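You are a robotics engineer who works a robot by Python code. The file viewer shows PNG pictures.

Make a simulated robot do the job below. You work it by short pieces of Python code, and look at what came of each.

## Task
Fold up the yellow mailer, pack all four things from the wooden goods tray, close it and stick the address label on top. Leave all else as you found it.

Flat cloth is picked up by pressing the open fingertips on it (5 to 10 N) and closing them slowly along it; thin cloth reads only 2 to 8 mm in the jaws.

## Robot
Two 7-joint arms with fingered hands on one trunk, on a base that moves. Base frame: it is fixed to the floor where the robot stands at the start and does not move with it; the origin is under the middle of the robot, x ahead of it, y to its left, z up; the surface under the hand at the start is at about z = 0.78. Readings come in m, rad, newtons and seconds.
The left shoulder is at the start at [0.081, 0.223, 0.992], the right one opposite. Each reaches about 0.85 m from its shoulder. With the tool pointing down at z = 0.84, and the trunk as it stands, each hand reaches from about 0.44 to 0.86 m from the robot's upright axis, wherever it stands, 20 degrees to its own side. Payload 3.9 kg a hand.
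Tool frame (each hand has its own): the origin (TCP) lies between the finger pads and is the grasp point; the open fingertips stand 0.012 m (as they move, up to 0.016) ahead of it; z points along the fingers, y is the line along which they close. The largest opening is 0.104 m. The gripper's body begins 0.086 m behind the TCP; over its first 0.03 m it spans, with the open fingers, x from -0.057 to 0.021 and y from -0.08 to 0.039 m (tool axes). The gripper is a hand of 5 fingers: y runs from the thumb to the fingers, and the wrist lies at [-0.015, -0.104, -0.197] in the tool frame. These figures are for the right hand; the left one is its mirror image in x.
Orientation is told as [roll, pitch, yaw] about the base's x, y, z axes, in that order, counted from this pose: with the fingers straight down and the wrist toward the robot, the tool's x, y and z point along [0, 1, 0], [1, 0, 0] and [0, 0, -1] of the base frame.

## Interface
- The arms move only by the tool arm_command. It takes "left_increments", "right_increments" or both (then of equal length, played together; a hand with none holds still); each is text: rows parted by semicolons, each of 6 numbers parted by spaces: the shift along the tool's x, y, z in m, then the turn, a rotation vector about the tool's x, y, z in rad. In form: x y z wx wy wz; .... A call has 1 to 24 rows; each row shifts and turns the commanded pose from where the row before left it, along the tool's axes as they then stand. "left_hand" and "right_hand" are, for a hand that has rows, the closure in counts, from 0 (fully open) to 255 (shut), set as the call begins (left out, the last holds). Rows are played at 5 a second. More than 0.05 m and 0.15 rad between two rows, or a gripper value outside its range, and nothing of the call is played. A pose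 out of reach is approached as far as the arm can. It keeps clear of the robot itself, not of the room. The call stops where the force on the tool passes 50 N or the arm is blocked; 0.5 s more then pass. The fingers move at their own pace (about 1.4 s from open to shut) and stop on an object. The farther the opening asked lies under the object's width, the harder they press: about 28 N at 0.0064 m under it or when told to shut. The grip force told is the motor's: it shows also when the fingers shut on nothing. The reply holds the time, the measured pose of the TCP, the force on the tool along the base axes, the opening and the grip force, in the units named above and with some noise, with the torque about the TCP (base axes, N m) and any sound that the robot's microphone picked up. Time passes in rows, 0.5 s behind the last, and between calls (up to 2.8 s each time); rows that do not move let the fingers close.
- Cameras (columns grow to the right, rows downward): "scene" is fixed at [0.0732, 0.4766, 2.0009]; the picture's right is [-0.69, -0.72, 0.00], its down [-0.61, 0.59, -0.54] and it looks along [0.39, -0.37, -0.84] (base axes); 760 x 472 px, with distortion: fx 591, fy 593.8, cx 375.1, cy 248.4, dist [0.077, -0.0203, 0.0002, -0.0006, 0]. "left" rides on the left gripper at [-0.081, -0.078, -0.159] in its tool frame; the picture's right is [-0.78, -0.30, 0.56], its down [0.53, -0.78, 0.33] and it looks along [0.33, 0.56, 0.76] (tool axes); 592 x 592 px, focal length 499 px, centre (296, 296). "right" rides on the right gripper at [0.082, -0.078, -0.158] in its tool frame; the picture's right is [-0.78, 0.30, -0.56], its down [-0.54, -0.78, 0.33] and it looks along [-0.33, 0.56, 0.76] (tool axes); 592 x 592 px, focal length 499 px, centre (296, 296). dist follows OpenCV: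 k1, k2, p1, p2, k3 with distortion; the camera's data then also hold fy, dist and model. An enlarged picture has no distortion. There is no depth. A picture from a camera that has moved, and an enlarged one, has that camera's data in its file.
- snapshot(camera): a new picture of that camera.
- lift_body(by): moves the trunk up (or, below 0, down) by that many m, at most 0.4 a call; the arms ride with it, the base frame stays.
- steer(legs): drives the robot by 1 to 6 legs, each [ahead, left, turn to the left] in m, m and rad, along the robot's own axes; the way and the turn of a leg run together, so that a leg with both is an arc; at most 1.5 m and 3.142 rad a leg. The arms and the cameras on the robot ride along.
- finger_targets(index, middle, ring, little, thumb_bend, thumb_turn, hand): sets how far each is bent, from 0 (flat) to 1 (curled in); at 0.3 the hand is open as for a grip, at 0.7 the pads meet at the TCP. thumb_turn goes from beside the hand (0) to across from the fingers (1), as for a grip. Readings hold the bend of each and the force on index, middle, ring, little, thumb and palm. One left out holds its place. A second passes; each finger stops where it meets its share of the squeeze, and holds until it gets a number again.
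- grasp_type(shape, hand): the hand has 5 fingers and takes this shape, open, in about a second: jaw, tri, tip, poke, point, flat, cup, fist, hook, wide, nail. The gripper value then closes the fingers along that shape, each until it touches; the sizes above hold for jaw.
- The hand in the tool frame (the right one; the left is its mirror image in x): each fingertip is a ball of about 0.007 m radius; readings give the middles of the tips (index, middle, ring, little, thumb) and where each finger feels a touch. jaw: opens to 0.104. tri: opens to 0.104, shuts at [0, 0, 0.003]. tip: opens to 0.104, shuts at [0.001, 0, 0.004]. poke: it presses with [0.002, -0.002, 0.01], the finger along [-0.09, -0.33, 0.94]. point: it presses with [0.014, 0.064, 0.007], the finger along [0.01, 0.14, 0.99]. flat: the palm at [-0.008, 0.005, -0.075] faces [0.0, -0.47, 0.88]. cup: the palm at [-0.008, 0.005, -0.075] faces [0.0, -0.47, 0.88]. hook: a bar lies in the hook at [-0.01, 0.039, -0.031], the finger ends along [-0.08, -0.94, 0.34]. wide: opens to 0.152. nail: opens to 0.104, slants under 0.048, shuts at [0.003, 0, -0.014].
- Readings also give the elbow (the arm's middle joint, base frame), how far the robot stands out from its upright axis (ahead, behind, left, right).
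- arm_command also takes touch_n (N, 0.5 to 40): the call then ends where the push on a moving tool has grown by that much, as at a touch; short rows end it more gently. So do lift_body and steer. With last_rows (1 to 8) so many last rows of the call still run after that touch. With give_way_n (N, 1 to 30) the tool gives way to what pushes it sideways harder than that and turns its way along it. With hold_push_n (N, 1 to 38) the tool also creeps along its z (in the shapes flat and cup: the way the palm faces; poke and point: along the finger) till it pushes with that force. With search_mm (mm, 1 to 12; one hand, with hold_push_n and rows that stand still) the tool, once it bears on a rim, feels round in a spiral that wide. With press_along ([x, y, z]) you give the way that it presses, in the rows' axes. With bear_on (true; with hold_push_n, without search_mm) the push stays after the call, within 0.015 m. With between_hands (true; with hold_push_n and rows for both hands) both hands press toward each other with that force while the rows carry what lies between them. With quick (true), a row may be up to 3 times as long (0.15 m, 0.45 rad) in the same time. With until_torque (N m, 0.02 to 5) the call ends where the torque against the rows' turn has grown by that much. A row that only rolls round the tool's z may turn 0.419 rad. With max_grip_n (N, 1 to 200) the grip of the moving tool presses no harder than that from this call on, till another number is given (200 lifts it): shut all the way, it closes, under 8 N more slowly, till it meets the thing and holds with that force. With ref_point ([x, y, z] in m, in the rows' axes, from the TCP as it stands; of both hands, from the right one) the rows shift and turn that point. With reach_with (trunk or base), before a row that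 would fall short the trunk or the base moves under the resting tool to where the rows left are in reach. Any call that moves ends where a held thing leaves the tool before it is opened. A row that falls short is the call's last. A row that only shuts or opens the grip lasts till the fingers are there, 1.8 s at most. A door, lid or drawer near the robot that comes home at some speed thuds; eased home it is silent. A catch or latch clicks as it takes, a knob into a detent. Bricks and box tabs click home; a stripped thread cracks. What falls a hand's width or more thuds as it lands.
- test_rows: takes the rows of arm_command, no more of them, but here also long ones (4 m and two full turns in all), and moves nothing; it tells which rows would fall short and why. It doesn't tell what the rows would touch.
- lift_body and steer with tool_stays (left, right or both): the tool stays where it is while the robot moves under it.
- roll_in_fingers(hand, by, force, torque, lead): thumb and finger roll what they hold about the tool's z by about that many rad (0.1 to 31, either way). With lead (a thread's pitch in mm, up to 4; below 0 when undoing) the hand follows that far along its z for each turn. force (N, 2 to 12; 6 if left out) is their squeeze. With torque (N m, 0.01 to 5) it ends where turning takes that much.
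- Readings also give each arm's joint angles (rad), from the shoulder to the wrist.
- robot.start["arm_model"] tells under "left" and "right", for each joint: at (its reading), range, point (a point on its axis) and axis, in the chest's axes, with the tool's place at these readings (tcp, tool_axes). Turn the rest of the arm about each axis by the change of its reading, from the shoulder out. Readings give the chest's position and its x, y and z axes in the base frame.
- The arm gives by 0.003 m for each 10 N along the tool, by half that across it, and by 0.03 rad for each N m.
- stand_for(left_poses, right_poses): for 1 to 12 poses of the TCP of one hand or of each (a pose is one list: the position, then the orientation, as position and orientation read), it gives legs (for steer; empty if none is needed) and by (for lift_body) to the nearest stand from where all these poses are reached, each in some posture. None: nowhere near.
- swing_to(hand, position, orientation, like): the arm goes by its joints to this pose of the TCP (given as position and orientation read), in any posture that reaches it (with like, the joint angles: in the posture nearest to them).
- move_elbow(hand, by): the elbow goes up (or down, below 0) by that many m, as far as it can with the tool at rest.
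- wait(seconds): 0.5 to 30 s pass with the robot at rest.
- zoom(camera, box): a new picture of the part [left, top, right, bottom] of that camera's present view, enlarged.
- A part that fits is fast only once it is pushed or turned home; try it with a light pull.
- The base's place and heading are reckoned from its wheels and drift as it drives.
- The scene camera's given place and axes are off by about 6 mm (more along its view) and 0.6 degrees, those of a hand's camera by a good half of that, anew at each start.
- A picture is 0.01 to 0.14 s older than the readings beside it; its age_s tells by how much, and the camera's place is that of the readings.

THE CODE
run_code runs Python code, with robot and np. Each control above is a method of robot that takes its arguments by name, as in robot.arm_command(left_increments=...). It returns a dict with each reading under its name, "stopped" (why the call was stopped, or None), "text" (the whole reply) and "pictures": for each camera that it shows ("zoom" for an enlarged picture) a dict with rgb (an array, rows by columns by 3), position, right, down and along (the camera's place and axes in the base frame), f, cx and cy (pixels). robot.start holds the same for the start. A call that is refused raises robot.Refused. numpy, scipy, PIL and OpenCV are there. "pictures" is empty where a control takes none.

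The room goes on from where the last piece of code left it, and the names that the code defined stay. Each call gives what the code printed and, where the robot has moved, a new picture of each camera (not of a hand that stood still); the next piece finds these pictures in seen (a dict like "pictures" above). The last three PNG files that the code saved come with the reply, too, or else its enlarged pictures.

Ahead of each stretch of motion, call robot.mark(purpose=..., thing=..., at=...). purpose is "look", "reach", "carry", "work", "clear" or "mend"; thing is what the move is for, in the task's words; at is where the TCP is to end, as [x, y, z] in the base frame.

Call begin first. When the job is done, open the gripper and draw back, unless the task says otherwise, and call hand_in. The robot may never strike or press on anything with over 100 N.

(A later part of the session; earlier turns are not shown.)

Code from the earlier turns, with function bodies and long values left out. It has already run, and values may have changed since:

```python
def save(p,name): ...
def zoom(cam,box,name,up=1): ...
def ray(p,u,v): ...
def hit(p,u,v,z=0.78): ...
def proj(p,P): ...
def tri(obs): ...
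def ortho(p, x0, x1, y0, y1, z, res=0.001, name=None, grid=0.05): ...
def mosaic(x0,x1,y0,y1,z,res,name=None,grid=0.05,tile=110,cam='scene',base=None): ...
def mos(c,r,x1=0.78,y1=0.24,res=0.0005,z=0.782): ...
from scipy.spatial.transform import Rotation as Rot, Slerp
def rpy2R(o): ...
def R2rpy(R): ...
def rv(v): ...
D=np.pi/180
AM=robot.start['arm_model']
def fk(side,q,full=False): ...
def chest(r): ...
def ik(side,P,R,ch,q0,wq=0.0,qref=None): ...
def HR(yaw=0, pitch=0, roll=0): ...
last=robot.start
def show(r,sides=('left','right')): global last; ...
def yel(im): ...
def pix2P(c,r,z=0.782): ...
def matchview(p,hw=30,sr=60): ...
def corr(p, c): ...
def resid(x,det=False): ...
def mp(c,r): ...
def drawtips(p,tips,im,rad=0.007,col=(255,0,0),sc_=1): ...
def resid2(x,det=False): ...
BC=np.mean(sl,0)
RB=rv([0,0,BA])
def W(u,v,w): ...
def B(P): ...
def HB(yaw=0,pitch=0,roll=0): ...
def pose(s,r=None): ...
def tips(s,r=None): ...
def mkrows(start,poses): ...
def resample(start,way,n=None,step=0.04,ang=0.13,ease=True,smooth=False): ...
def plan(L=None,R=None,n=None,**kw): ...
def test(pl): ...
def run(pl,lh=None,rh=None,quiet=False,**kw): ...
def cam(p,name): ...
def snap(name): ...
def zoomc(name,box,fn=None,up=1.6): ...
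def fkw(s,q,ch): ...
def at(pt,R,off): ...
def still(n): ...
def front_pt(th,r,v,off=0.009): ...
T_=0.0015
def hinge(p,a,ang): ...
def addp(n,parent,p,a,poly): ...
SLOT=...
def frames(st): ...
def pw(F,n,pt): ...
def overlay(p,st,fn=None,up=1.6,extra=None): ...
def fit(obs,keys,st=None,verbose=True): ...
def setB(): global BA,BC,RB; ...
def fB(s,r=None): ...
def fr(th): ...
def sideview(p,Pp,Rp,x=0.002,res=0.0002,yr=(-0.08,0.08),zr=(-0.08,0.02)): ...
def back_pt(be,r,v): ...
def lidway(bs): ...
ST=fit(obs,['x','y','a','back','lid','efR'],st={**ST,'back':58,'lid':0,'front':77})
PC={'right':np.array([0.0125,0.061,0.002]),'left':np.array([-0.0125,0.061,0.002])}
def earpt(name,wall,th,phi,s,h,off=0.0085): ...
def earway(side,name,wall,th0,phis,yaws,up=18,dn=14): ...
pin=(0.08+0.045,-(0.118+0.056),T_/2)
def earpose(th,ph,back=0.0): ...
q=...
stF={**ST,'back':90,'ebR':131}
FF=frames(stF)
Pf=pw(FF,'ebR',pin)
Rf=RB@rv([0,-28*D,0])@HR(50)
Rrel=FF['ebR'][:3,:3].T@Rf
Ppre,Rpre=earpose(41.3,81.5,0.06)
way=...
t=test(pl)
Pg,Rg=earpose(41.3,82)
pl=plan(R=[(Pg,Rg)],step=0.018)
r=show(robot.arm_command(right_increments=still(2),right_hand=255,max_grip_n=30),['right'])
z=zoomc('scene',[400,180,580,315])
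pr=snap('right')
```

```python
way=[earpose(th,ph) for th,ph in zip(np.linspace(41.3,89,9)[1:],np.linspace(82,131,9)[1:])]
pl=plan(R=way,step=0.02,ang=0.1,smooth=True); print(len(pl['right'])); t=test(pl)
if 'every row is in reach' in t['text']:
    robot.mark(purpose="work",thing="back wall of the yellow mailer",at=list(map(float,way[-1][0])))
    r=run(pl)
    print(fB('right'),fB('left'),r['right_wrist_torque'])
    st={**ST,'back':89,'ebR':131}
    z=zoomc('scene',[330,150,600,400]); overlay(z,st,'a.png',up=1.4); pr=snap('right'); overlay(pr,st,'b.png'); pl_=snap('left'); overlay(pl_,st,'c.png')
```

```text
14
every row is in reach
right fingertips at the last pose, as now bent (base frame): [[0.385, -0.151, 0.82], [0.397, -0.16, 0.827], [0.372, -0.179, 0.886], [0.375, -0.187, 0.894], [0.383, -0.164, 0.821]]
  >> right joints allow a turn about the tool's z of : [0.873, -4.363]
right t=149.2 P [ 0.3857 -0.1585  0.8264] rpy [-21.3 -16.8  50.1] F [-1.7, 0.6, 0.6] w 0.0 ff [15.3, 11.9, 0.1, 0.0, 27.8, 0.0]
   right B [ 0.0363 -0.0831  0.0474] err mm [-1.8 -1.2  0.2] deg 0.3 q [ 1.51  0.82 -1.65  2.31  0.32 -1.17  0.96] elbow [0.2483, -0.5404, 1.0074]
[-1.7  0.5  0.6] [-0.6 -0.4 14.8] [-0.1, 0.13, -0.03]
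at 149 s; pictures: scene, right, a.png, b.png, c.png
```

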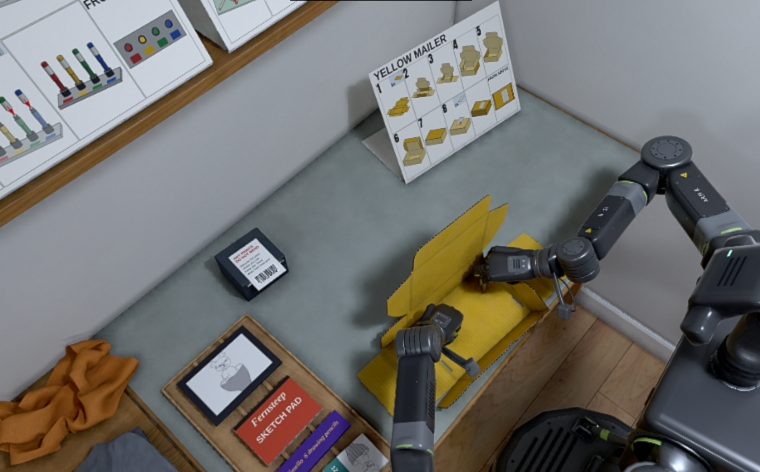

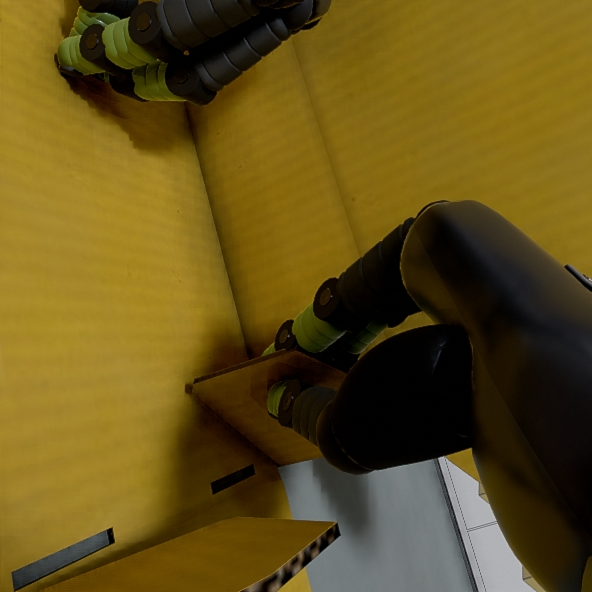

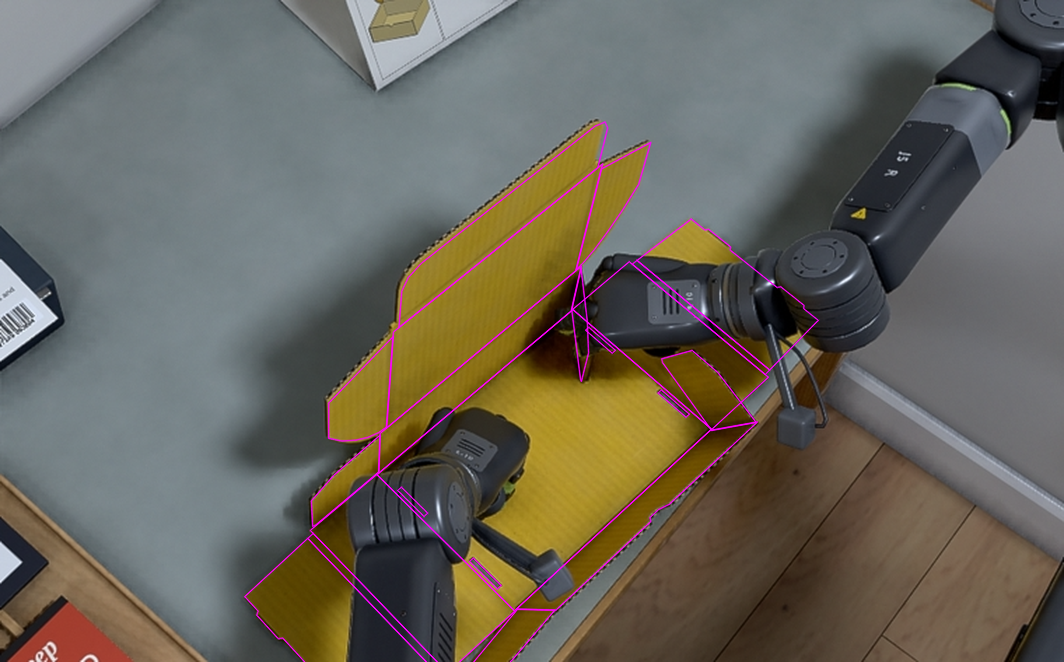

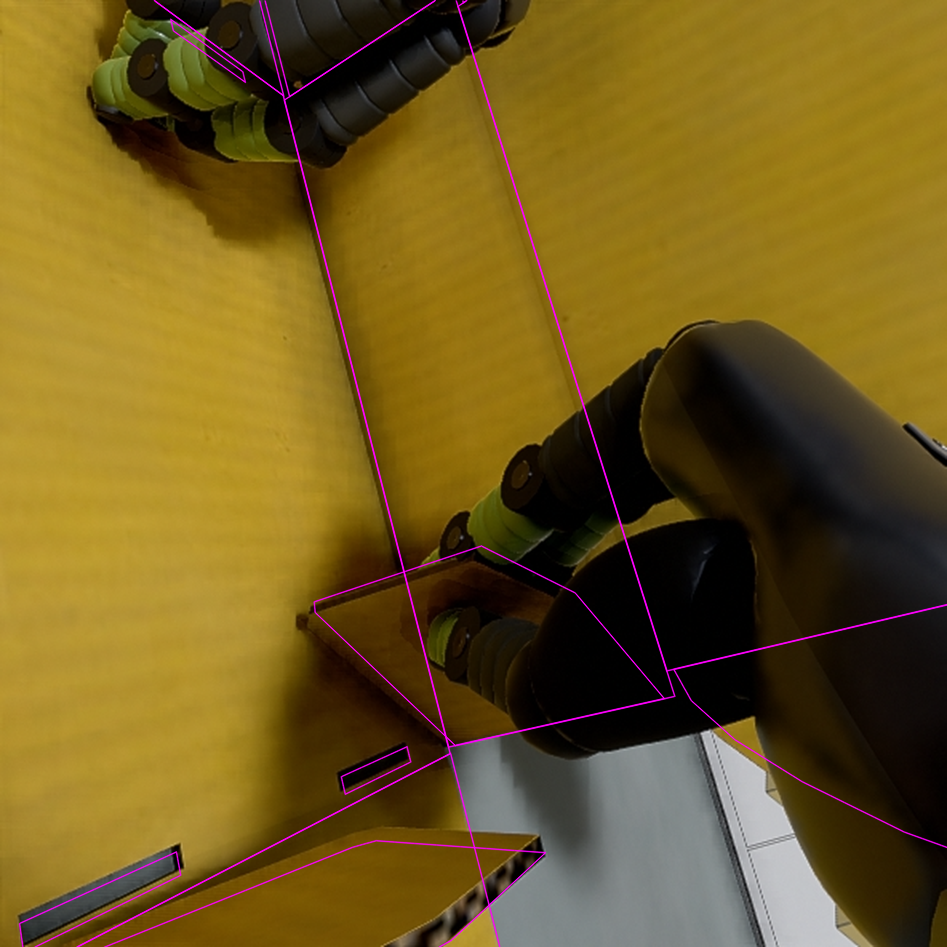

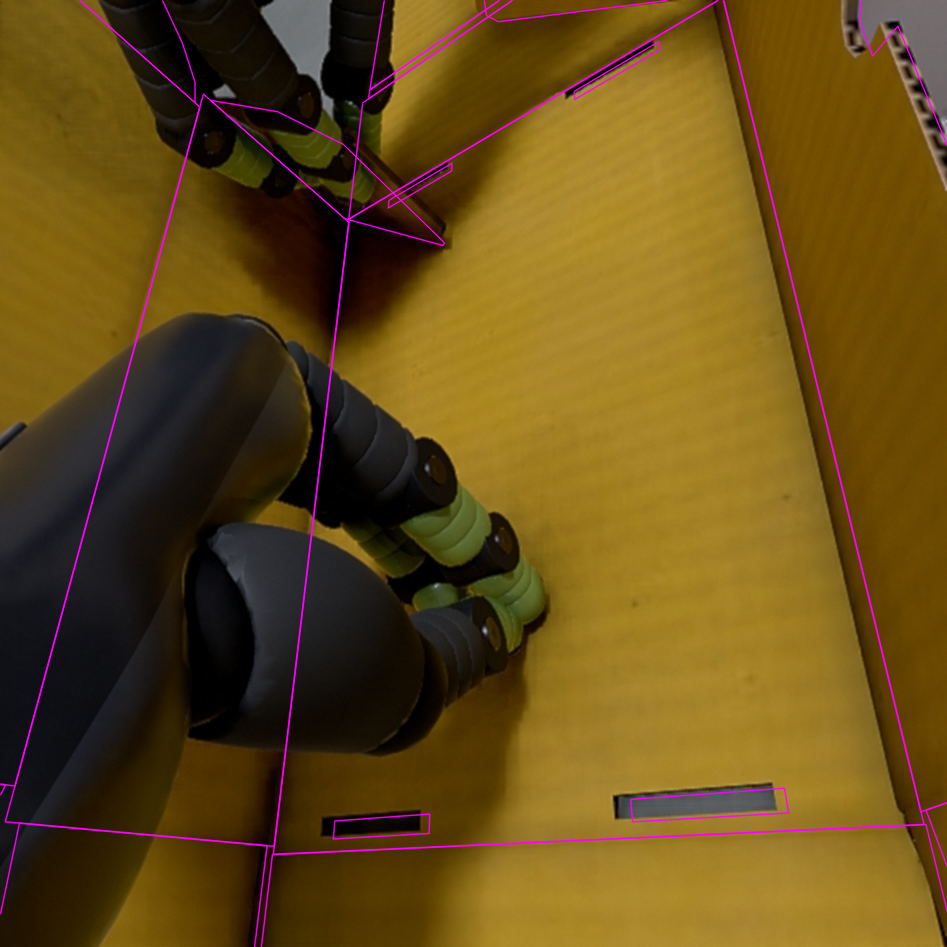

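```python
ST['back']=88; ST['ebR']=131
da=(3.3-ST['a'])*D; Rz=rv([0,0,da])
PR,RR=pose('right'); PL,RL=pose('left')
piv=PR.copy()
PL2=piv+Rz@(PL-piv); C2=piv+Rz@(BC-piv)
def xedge(y): return 0.235-0.058*(y+0.07)
hd=last['robot x, y, heading'][2]; dirb=-np.array([np.cos(hd),np.sin(hd)])
L_=brentq(lambda L:(C2[0]+dirb[0]*L-xedge(C2[1]+dirb[1]*L))*np.cos(3.3*D)-0.054,0,0.2) if 'brentq' in globals() else None
if L_ is None:
    from scipy.optimize import brentq
    L_=brentq(lambda L:(C2[0]+dirb[0]*L-xedge(C2[1]+dirb[1]*L))*np.cos(3.3*D)-0.054,0,0.2)
print(C2,PL2-PL,L_)
pl=plan(L=[(PL2,Rz@RL)],R=[(PR,Rz@RR)],n=4); t=test(pl)
if 'every row is in reach' in t['text']:
    robot.mark(purpose="carry",thing="yellow mailer to the table edge",at=[float(PL2[0]+dirb[0]*L_),float(PL2[1]+dirb[1]*L_),float(PL2[2])])
    r=run(pl)
    if not r['stopped']:
        r=show(robot.steer(legs=[[-float(L_),0,0]]))
        print(r['robot x, y, heading'])
        ST.update(x=float(C2[0]+dirb[0]*L_),y=float(C2[1]+dirb[1]*L_),a=3.3); setB()
        z=zoomc('scene',[330,190,620,440]); overlay(z,ST,'a.png',up=1.4); pr=snap('right'); overlay(pr,ST,'b.png'); pl_=snap('left'); overlay(pl_,ST,'c.png')
```

```text
[ 0.3446 -0.0776  0.779 ] [-0.0168 -0.0041  0.    ] 0.055222410311130114
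every row is in reach
left fingertips at the last pose, as now bent (base frame): [[0.334, -0.01, 0.782], [0.349, -0.003, 0.783], [0.36, 0.015, 0.851], [0.37, 0.02, 0.854], [0.339, -0.004, 0.784]]
right fingertips at the last pose, as now bent (base frame): [[0.385, -0.151, 0.82], [0.399, -0.161, 0.828], [0.373, -0.178, 0.892], [0.379, -0.186, 0.9], [0.384, -0.165, 0.822]]
  >> left joints allow a turn about the tool's z of : [2.967, -2.793]
  >> right joints allow a turn about the tool's z of : [1.047, -4.363]
left t=150.4 P [ 0.345  -0.005   0.7944] rpy [  0.3  -5.2 -68.9] F [6.8, 1.7, 14.4] w 0.0002 ff [0.0, 0.1, 0.1, 0.1, 0.0, 0.0]
right t=150.4 P [ 0.3856 -0.1585  0.8264] rpy [-21.3 -16.4  55.9] F [-3.0, -1.7, 0.8] w 0.0 ff [18.5, 9.5, 0.0, 0.0, 31.3, 0.0]
   left B [-0.012   0.0681  0.0154] err mm [ 5.7 -0.2 -0.2] deg 0.5 q [ 1.62  0.81 -1.68  1.9   1.68 -0.71 -0.37] elbow [0.1253, 0.3477, 1.0281]
   right B [ 0.0362 -0.0832  0.0474] err mm [-0.1  0.   0. ] deg 0.5 q [ 1.55  0.87 -1.68  2.31  0.37 -1.02  0.88] elbow [0.2406, -0.5514, 1.0168]
left t=151.8 P [ 0.2864 -0.013   0.7954] rpy [ -0.2  -5.3 -68.7] F [-3.9, 2.8, 17.0] w 0.0002 ff [0.1, 0.0, 0.0, 0.0, 0.0, 0.1]
right t=151.8 P [ 0.334  -0.1651  0.8256] rpy [-21.5 -16.5  56.1] F [1.0, -2.1, 0.3] w 0.0 ff [14.8, 11.6, 0.0, 0.0, 27.1, 0.0]
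[-0.1539, -0.1477, 0.147]
at 152 s; pictures: scene, right, left, a.png, b.png, c.png
```

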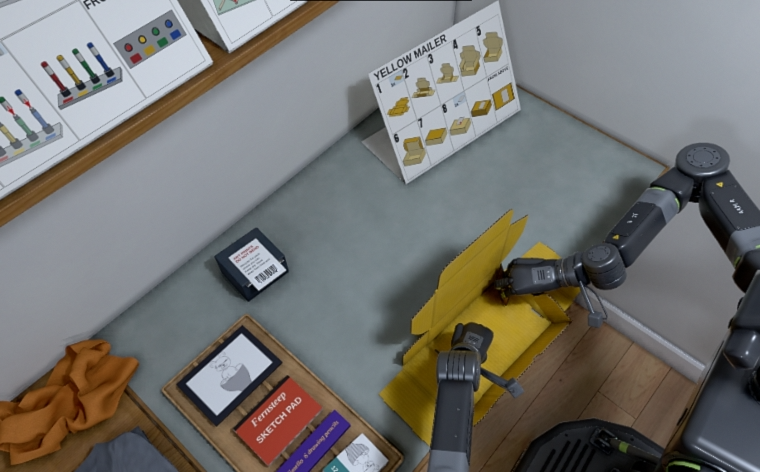

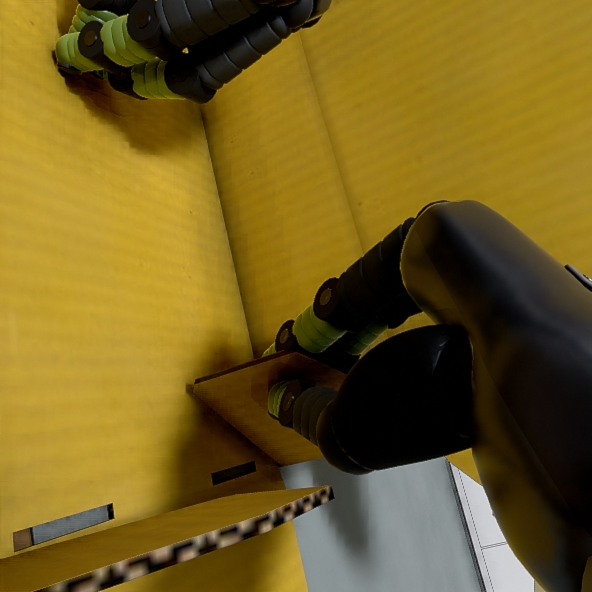

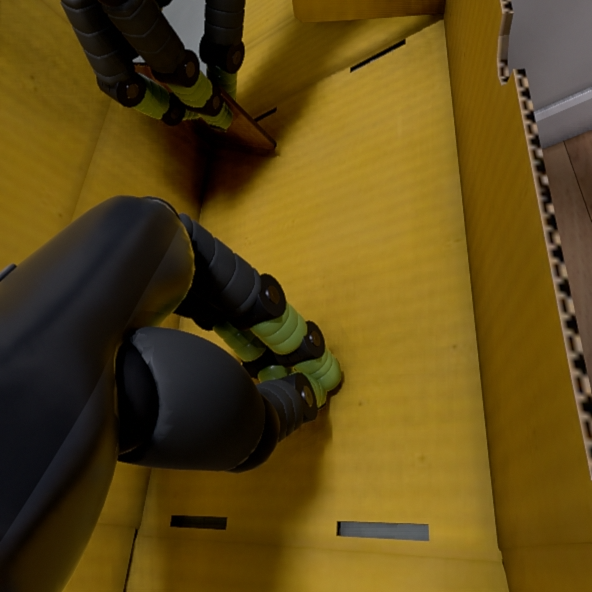

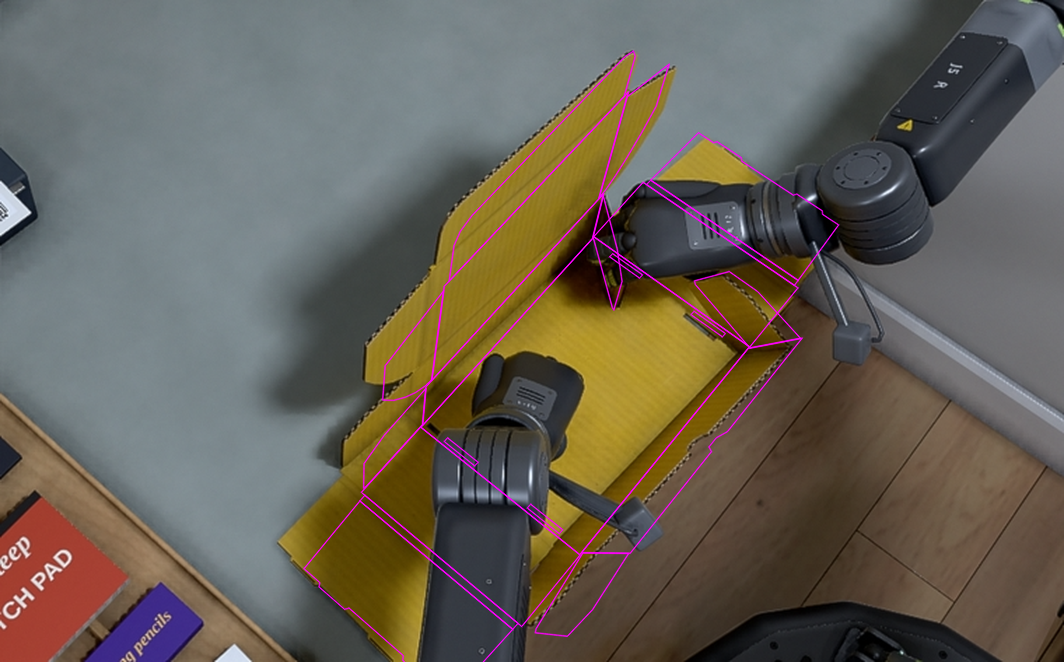

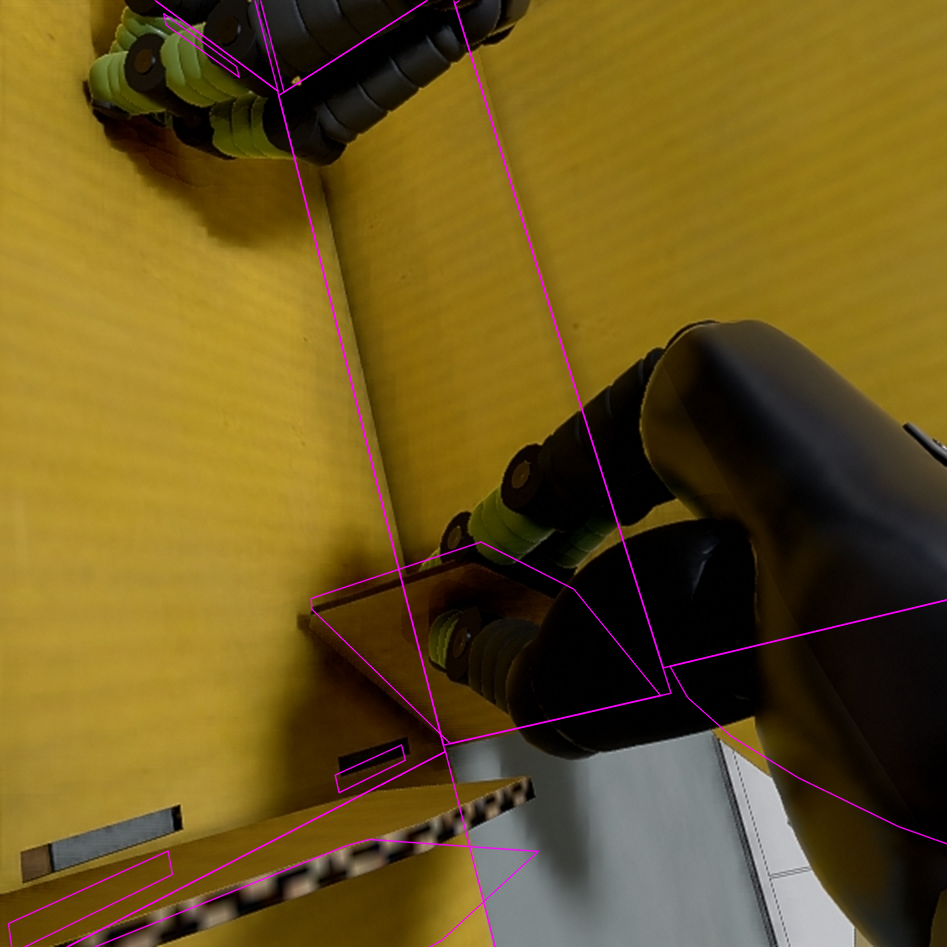

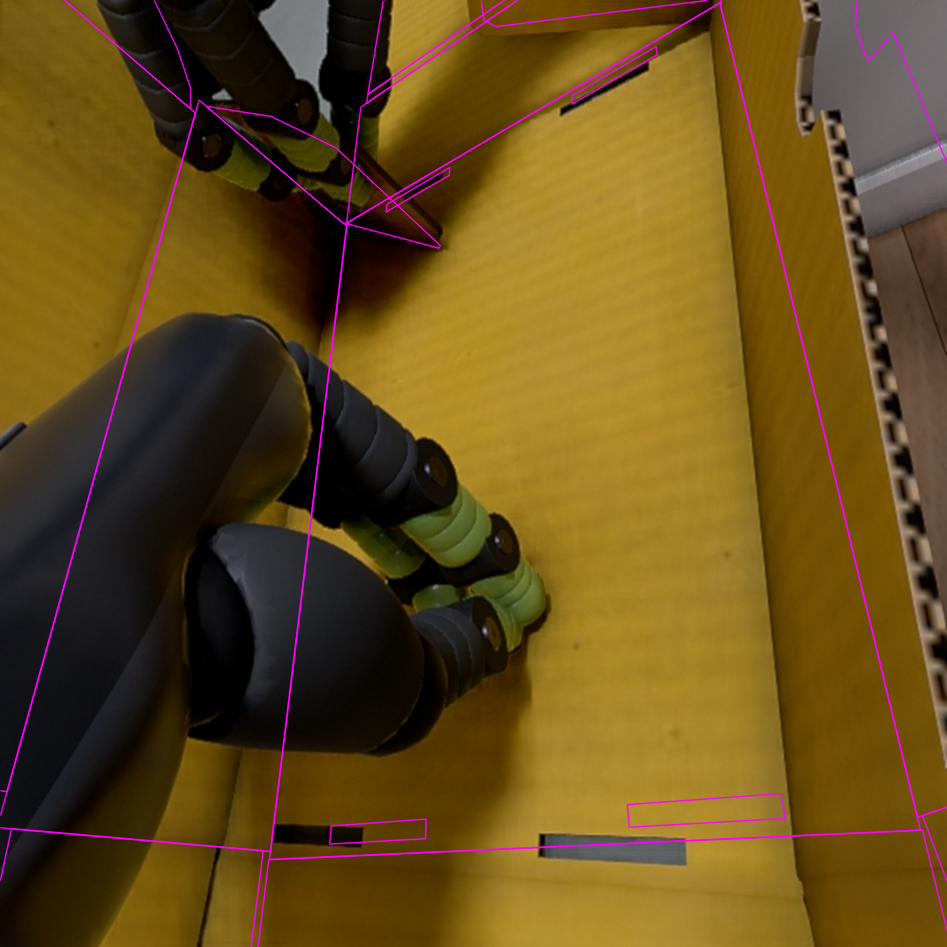

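```python
print(SLOT)
k=1/1.6; kz=1/1.4
S=SLOT
obs=[(pl_,'floor',(-0.0275,0.1133),(539*k,834*k)),(pl_,'floor',(-0.0565,0.1133),(686*k,839*k)),(pl_,'floor',(0.0275,0.1133),(363*k,828*k)),
(pl_,'floor',(-0.0565,-0.115),(648*k,66*k)),(pl_,'floor',(-0.0275,-0.115),(561*k,112*k)),
(pr,'floor',(-0.0565,-0.1133),(21*k,851*k)),(pr,'floor',(-0.0275,-0.1133),(180*k,805*k)),(pr,'floor',(0.0565,-0.1133),(407*k,738*k)),
(z,'innerL',(0.0733,0.2723),(279*kz,543*kz))]
st=fit(obs,['x','y','a'])
st=fit([(pl_,'front',(-0.152,0.011),(830*k,113*k)),(pl_,'front',(-0.143,-0.005),(808*k,18*k))][:1],['front'],st)
ST.update(st); setB()
for v in (0.27,-0.27):
    c=W(-0.0733,v,0); print(v,c,'overhang',xedge(c[1])-c[0])
overlay(z,ST,'a.png',up=1.4); overlay(pl_,ST,'c.png')
```

```text
[array([[0.0265, 0.1127, 0.0015],
       [0.058 , 0.1127, 0.0015],
       [0.058 , 0.117 , 0.0015],
       [0.0265, 0.117 , 0.0015]]), array([[ 0.0265, -0.1127,  0.0015],
       [ 0.058 , -0.1127,  0.0015],
       [ 0.058 , -0.117 ,  0.0015],
       [ 0.0265, -0.117 ,  0.0015]]), array([[-0.0265,  0.1127,  0.0015],
       [-0.058 ,  0.1127,  0.0015],
       [-0.058 ,  0.117 ,  0.0015],
       [-0.0265,  0.117 ,  0.0015]]), array([[-0.0265, -0.1127,  0.0015],
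       [-0.058 , -0.1127,  0.0015],
       [-0.058 , -0.117 ,  0.0015],
       [-0.0265, -0.117 ,  0.0015]])]
{'x': 0.301, 'y': -0.0812, 'a': -0.4997} res mm [ 3.1  1.1 -0.7  0.9  0.2  1.3 -1.5  2.4  1.5  0.8  2.   1.8 -1.2  2.4 -0.5  1.7 -1.4 -0.5]
{'front': 62.5743} res mm [0.  0.6]
0.27 [0.2301 0.1895 0.779 ] overhang -0.010131483952473319
-0.27 [ 0.2254 -0.3505  0.779 ] overhang 0.025896439715497876
at 152 s; pictures: a.png, c.png
```

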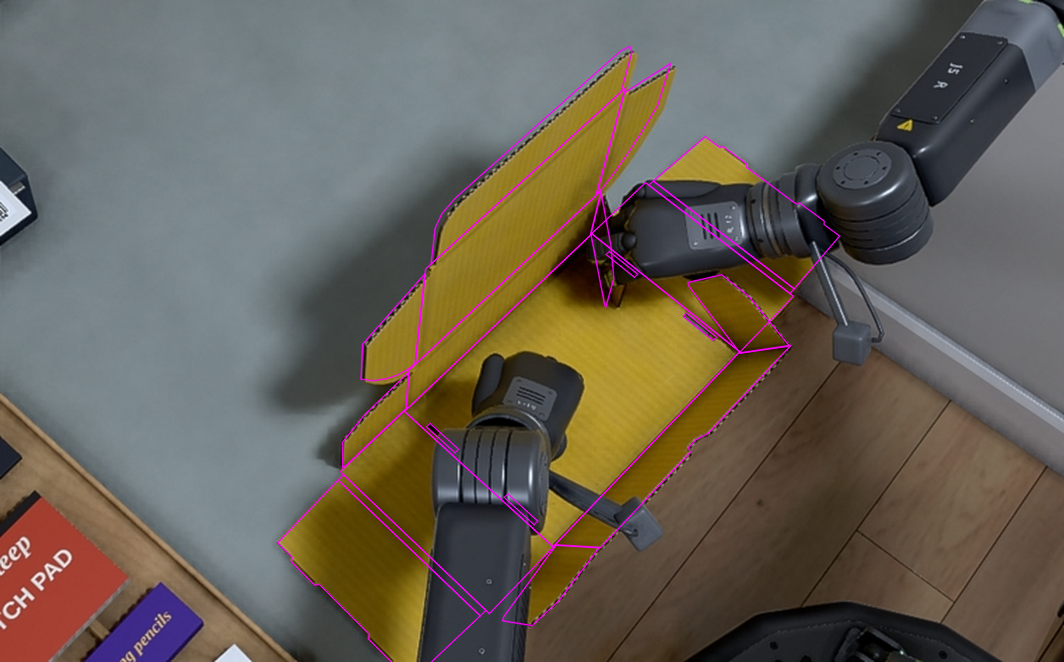

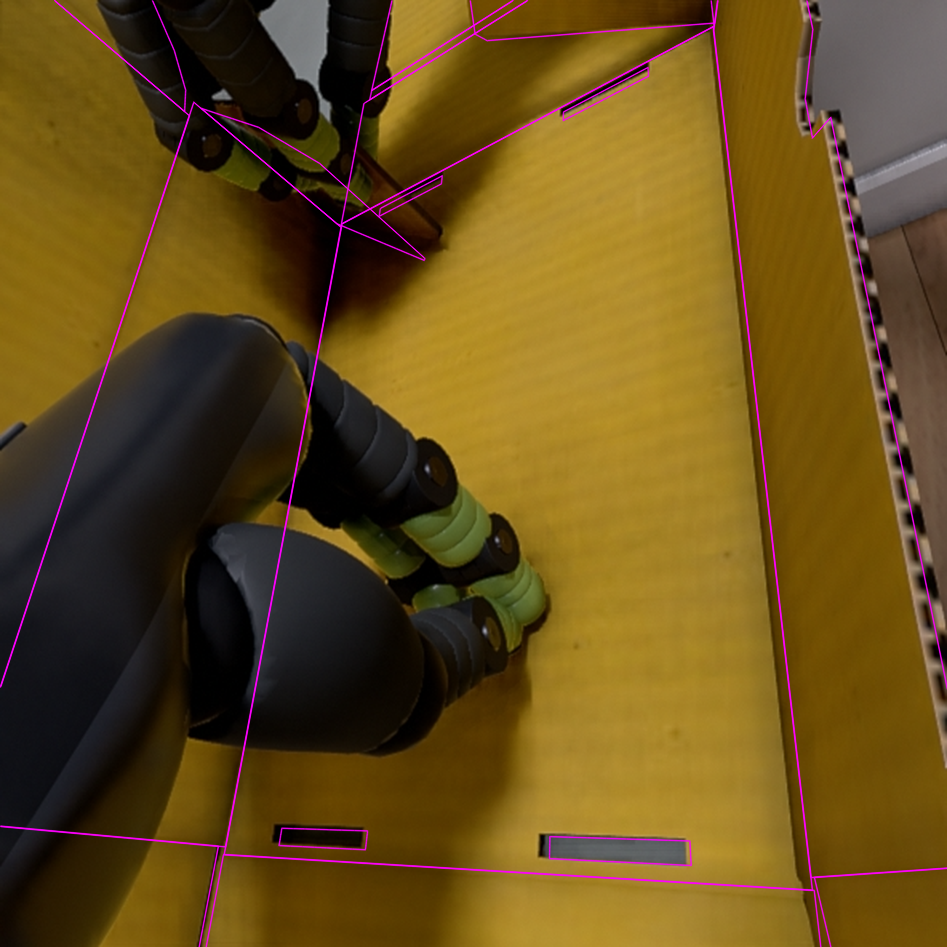

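```python
ST['ebR']=127
def downT(side): return [float(x) for x in pose(side)[1].T@np.array([0,0,-1.0])]
robot.mark(purpose="work",thing="hold the yellow mailer down by its back right ear",at=[float(x) for x in pose('right')[0]])
r=show(robot.arm_command(right_increments=still(4),hold_push_n=7,press_along=downT('right'),bear_on=True),['right','left'])
print(B(pose('right')[0]))
q=np.array(last['left_joint angles'])
phis=[-12,0,15,30,45,60,75,90,105,120,135,150,160]
way=earway('left','ebL','back',90,phis,([0,45,90,160],[-88,-72,-45,-20]),up=0,dn=0)
for ph,(P,R) in zip(phis,way):
    q,e,m,pts=ik('left',P,R,chest(last),q,wq=0.3); print(ph,B(P+R@PC['left']).round(3),q.round(2),round(e,4),m.min().round(2),'elbow',pts[3].round(2),'d',np.linalg.norm(pts[5]-pts[1]).round(3),
      'hand',[B(P+R@np.array(c)).round(3).tolist() for c in [(0.058,0.035,-0.07),(0.058,0.0,-0.03),(-0.01,0.05,-0.075)]])
```

```text
>> right joints allow a turn about the tool's z of : [1.047, -4.363]
right t=152.9 P [ 0.3334 -0.1658  0.8243] rpy [-21.5 -16.7  56.3] F [-2.3, -0.6, 5.6] w 0.0 ff [17.3, 11.8, 0.0, 0.0, 29.6, 0.1]
left t=152.9 P [ 0.2867 -0.0127  0.7958] rpy [ -0.3  -5.3 -68.7] F [-0.5, 0.4, 0.0] w 0.0002 ff [0.0, 0.1, 0.0, 0.0, 0.0, 0.0]
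[ 0.0331 -0.0844  0.0453]
-12 [0.102 0.181 0.047] [ 1.44  0.51 -0.94  0.84  1.7  -1.66 -1.4 ] 0.0 0.35 elbow [0.13 0.27 0.98] d 0.592 hand [[0.172, 0.209, 0.12], [0.17, 0.244, 0.08], [0.104, 0.192, 0.124]]
0 [0.088 0.184 0.047] [ 1.42  0.57 -0.95  0.94  1.73 -1.64 -1.36] 0.0 0.36 elbow [0.11 0.28 0.98] d 0.58 hand [[0.158, 0.212, 0.12], [0.157, 0.247, 0.08], [0.091, 0.195, 0.124]]
15 [0.072 0.182 0.046] [ 1.35  0.68 -0.95  1.16  1.76 -1.55 -1.19] 0.0 0.45 elbow [0.09 0.31 0.97] d 0.549 hand [[0.138, 0.217, 0.118], [0.134, 0.252, 0.079], [0.073, 0.193, 0.123]]
30 [0.056 0.176 0.045] [ 1.3   0.77 -0.94  1.34  1.75 -1.47 -1.04] 0.0 0.54 elbow [0.06 0.33 0.96] d 0.518 hand [[0.119, 0.217, 0.118], [0.112, 0.251, 0.078], [0.056, 0.187, 0.122]]
45 [0.044 0.166 0.044] [ 1.25  0.84 -0.93  1.5   1.73 -1.38 -0.88] 0.0 0.62 elbow [0.04 0.34 0.96] d 0.488 hand [[0.103, 0.213, 0.116], [0.092, 0.246, 0.077], [0.043, 0.178, 0.121]]
60 [0.034 0.154 0.043] [ 1.2   0.92 -0.93  1.69  1.65 -1.27 -0.63] 0.0 0.74 elbow [0.02 0.36 0.96] d 0.449 hand [[0.085, 0.21, 0.115], [0.069, 0.241, 0.076], [0.031, 0.165, 0.12]]
75 [0.028 0.141 0.042] [ 1.18  0.97 -0.95  1.85  1.53 -1.18 -0.36] 0.0 0.67 elbow [0.   0.36 0.96] d 0.413 hand [[0.07, 0.203, 0.114], [0.049, 0.231, 0.075], [0.024, 0.151, 0.119]]
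90 [0.026 0.126 0.041] [ 1.19  0.99 -1.01  1.98  1.38 -1.12 -0.06] 0.0 0.54 elbow [-0.    0.37  0.96] d 0.381 hand [[0.057, 0.195, 0.114], [0.033, 0.219, 0.074], [0.02, 0.136, 0.118]]
105 [0.026 0.112 0.043] [ 1.21  0.98 -1.06  2.05  1.27 -1.12  0.14] 0.0 0.47 elbow [0.   0.37 0.97] d 0.363 hand [[0.051, 0.183, 0.115], [0.024, 0.205, 0.075], [0.019, 0.121, 0.12]]
120 [0.029 0.098 0.044] [ 1.25  0.94 -1.11  2.1   1.16 -1.15  0.34] 0.0 0.42 elbow [0.02 0.36 0.97] d 0.35 hand [[0.047, 0.171, 0.116], [0.018, 0.191, 0.076], [0.021, 0.107, 0.121]]
135 [0.036 0.086 0.045] [ 1.3   0.89 -1.16  2.12  1.06 -1.19  0.53] 0.0 0.39 elbow [0.03 0.35 0.97] d 0.343 hand [[0.047, 0.16, 0.117], [0.017, 0.177, 0.077], [0.027, 0.093, 0.122]]
150 [0.046 0.075 0.046] [ 1.34  0.84 -1.22  2.12  0.98 -1.24  0.69] 0.0 0.39 elbow [0.05 0.34 0.97] d 0.343 hand [[0.05, 0.15, 0.118], [0.018, 0.164, 0.078], [0.037, 0.082, 0.123]]
160 [0.054 0.07  0.047] [ 1.37  0.79 -1.25  2.12  0.94 -1.28  0.79] 0.0 0.4 elbow [0.06 0.33 0.98] d 0.345 hand [[0.053, 0.145, 0.119], [0.02, 0.157, 0.079], [0.044, 0.076, 0.124]]
at 153 s; pictures: scene
```

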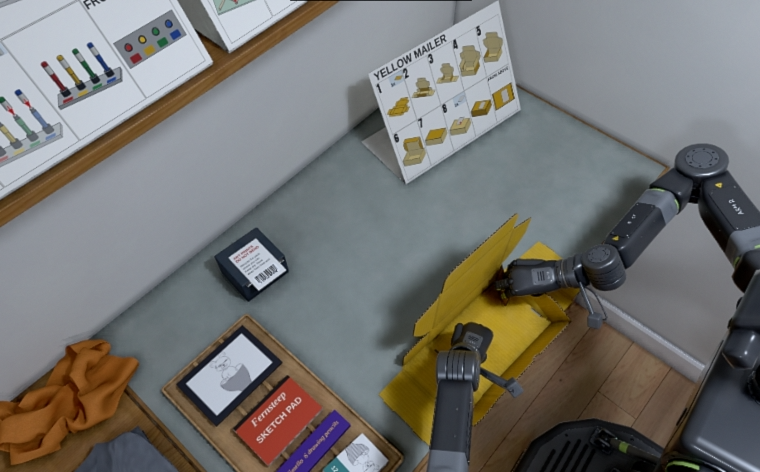

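```python
way=[(W(-0.012,0.09,0.045),HB(-70,3)),(W(0.0,0.18,0.06),HB(-78)),(W(0.035,0.278,0.058),HB(-86))]
pl=plan(L=way,step=0.04,smooth=True); print(len(pl['left'])); t=test(pl)
if 'every row is in reach' in t['text']:
    robot.mark(purpose="reach",thing="back left ear of the yellow mailer",at=[float(x) for x in at((0.103,0.183,0.047),HB(-88),PC['left'])[0]])
    r=run(pl)
    r=show(robot.grasp_type(shape='point',hand='left'),['left','right'])
    print(r['left_fingertips'],r['left_bend'])
    ST['back']=90
    z=zoomc('scene',[330,190,620,440]); overlay(z,ST,'a.png',up=1.4); pr=snap('right'); overlay(pr,ST,'b.png'); pl_=snap('left'); overlay(pl_,ST,'c.png')
```

```text
8
every row is in reach
left fingertips at the last pose, as now bent (base frame): [[0.33, 0.192, 0.831], [0.348, 0.194, 0.832], [0.363, 0.202, 0.901], [0.375, 0.203, 0.905], [0.339, 0.196, 0.834]]
  >> left joints allow a turn about the tool's z of : [1.745, -4.014]
left t=155.0 P [0.3392 0.1965 0.8343] rpy [  0.1  -0.4 -86.5] F [0.3, 0.6, -1.7] w 0.0002 ff [0.0, 0.1, 0.0, 0.0, 0.0, 0.0]
   left B [0.0358 0.278  0.0553] err mm [ 0.8 -0.  -2.7] deg 0.4 q [ 1.65  0.9  -1.51  1.3   2.15 -1.37 -1.33] elbow [0.0482, 0.3555, 1.0403]
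left t=156.6 P [0.3391 0.1969 0.8339] rpy [  0.1  -0.4 -86.4] F [-0.2, 0.1, -1.2] w 0.0002 ff [0.0, 0.0, 0.0, 0.1, 0.0, 0.1]
right t=156.6 P [ 0.3334 -0.1656  0.8242] rpy [-21.5 -16.7  56.3] F [-2.4, -0.1, 5.2] w 0.0 ff [18.3, 11.5, 0.1, 0.0, 31.2, 0.1]
[[-0.0147, 0.0646, -0.0008], [0.009, -0.0088, -0.0548], [0.025, -0.0102, -0.0578], [0.0375, -0.0113, -0.0617], [-0.0187, 0.0323, -0.0269]] [0.27, 0.99, 0.97, 0.96, 1.0, 0.59]
at 157 s; pictures: scene, left, a.png, b.png, c.png
```

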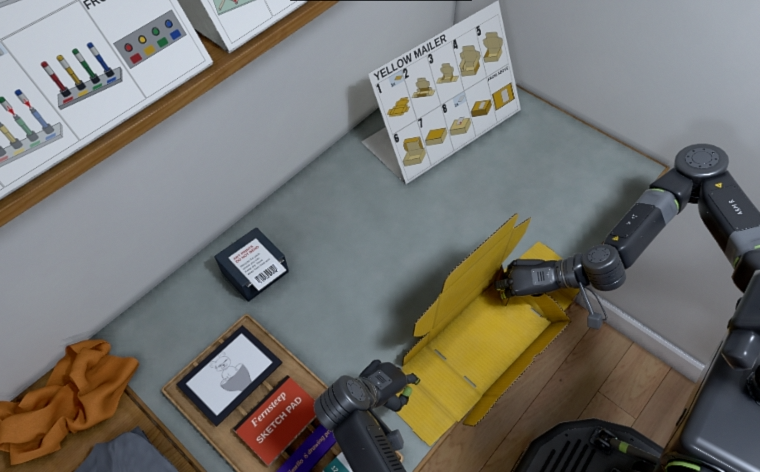

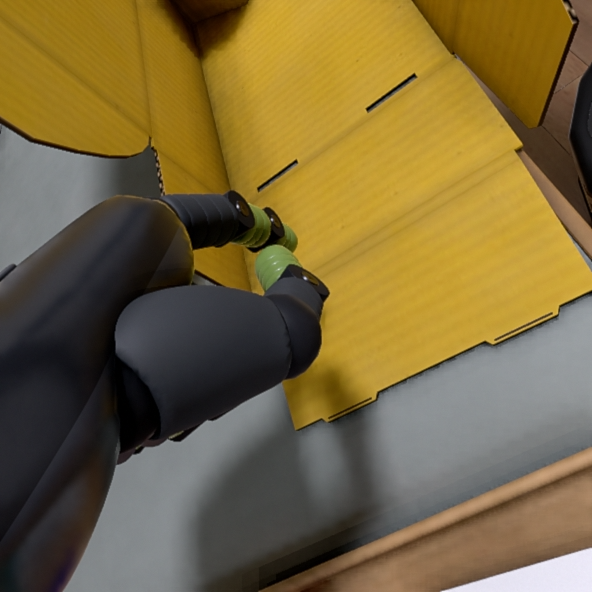

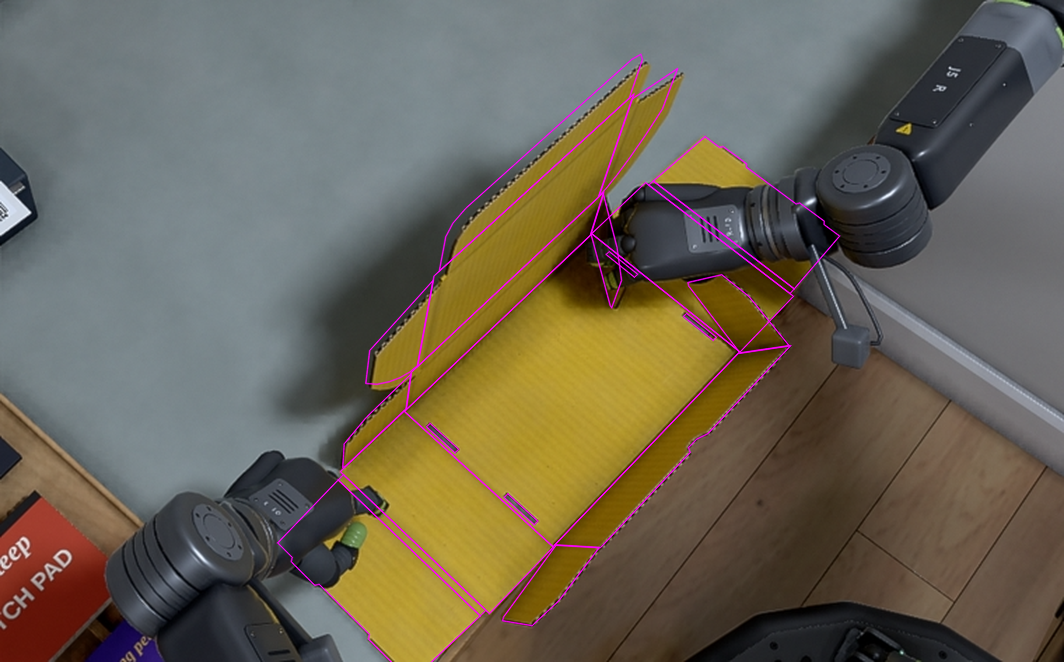

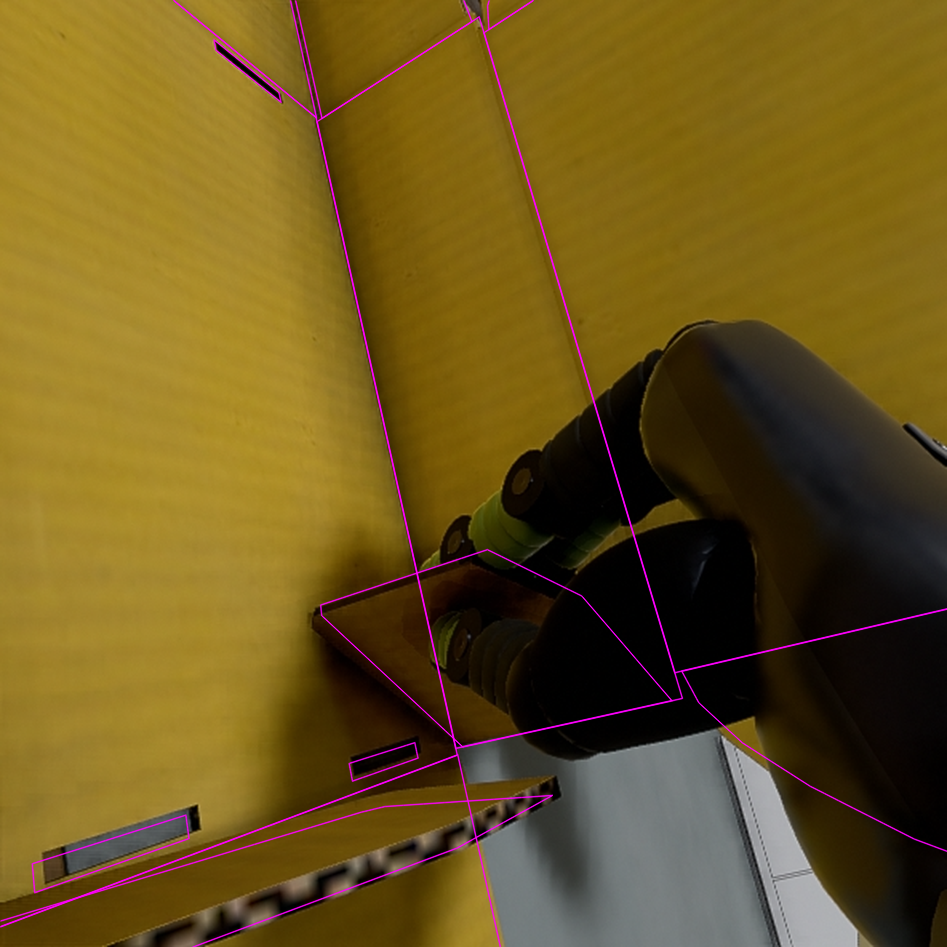

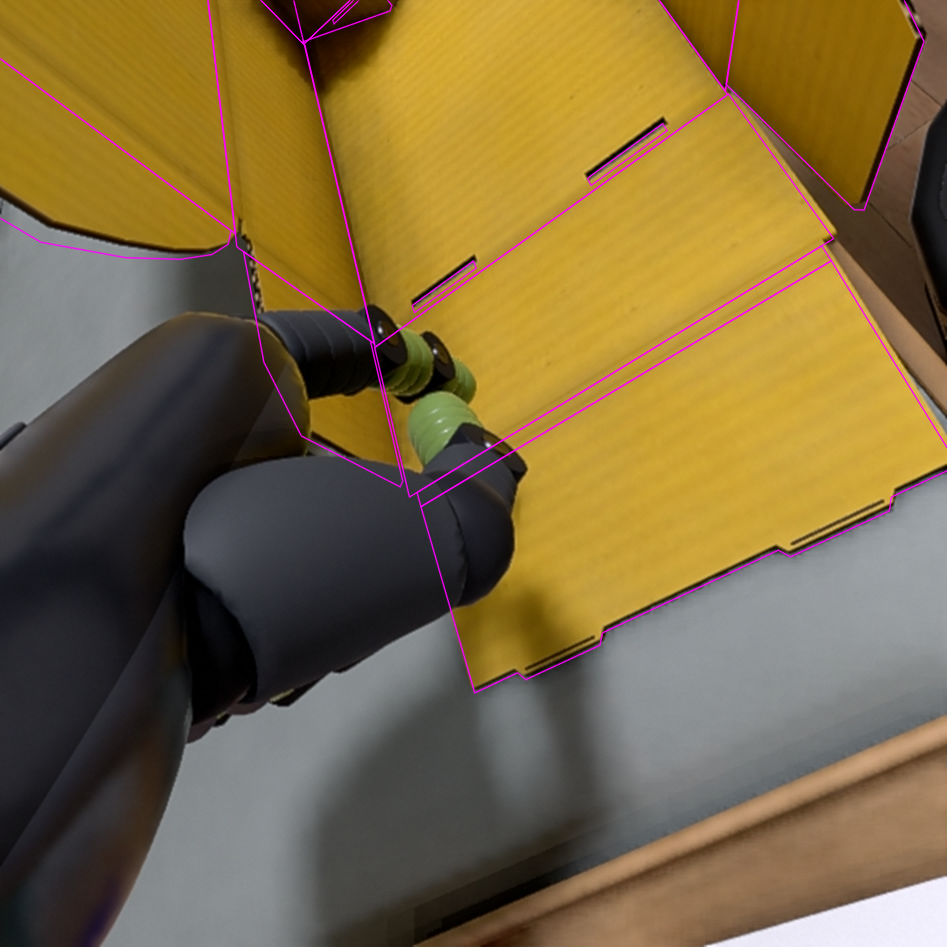

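```python
PC['left']=np.array([-0.0145,0.064,0.0]); PC['right']=np.array([0.0142,0.0635,0.0]); ST['back']=92
way=[at((0.075,0.214,0.052),HB(-87),PC['left']),at((0.099,0.208,0.048),HB(-88),PC['left']),at((0.102,0.19,0.047),HB(-88),PC['left']),at((0.091,0.182,0.047),HB(-88),PC['left'])]
pl=plan(L=way,step=0.022,smooth=True); print(len(pl['left'])); t=test(pl)
if 'every row is in reach' in t['text']:
    r=run(pl)
    print('tip',B(tips('left')[0]),fB('left'))
    if not r['stopped']:
        PR,RR=pose('right'); Rz=rv([0,0,4.7*D])
        wl=at((0.062,0.186,0.047),HB(-84),PC['left'])
        pl=plan(L=[wl],R=[(PR,Rz@RR)],n=5)
        robot.mark(purpose="work",thing="turn the yellow mailer square to the table edge",at=[float(x) for x in wl[0]])
        r=run(pl); print(fB('left'),fB('right'))
        C2=PR+Rz@(BC-PR); ST.update(x=float(C2[0]),y=float(C2[1]),a=ST['a']+4.7); setB()
        z=zoomc('scene',[330,190,620,470]); overlay(z,ST,'a.png',up=1.4); pr=snap('right'); overlay(pr,ST,'b.png'); pl_=snap('left'); overlay(pl_,ST,'c.png')
```

```text
7
every row is in reach
left fingertips at the last pose, as now bent (base frame): [[0.394, 0.097, 0.828], [0.415, 0.17, 0.882], [0.431, 0.173, 0.885], [0.444, 0.174, 0.889], [0.388, 0.129, 0.854]]
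  >> left joints allow a turn about the tool's z of : [0.524, -4.189]
left t=159.4 P [0.4054 0.1641 0.8272] rpy [ -0.1   0.3 -88.5] F [0.8, -0.4, 0.3] w 0.0002 ff [0.0, 0.0, 0.0, 0.1, 0.0, 0.0]
   left B [0.1022 0.2462 0.0482] err mm [-1.  -0.3  1.2] deg 0.4 q [ 1.64  0.62 -1.5   0.94  2.14 -1.44 -1.43] elbow [0.1151, 0.2961, 1.0342]
tip [0.0907 0.183  0.0479] [ 0.8 -0.4  0.3]
  >> left joints allow a turn about the tool's z of : [1.745, -4.014]
  >> right joints allow a turn about the tool's z of : [1.92, -0.698]
left t=160.9 P [0.3732 0.1668 0.8249] rpy [  0.3   0.1 -84.7] F [-0.6, -0.4, -0.4] w 0.0002 ff [0.5, 0.0, 0.0, 0.1, 0.1, 0.0]
right t=160.9 P [ 0.333  -0.1643  0.8237] rpy [-21.7 -16.7  61. ] F [-1.9, -0.9, 6.6] w 0.0 ff [20.4, 10.3, 0.0, 0.1, 31.8, 0.1]
   left B [0.07   0.2486 0.0459] err mm [ 0.3 -2.6 -1.1] deg 0.4 q [ 1.62  0.78 -1.49  1.19  2.11 -1.34 -1.3 ] elbow [0.0812, 0.33, 1.0344]
   right B [ 0.0327 -0.0829  0.0447] err mm [-0.8  1.1 -0.4] deg 0.1 q [ 1.55  0.9  -1.69  2.28  0.38 -0.9   0.81] elbow [0.1799, -0.5739, 1.0173]
[-0.6 -0.4 -0.4] [-1.9 -0.9  6.6]
at 161 s; pictures: scene, right, left, a.png, b.png, c.png
```

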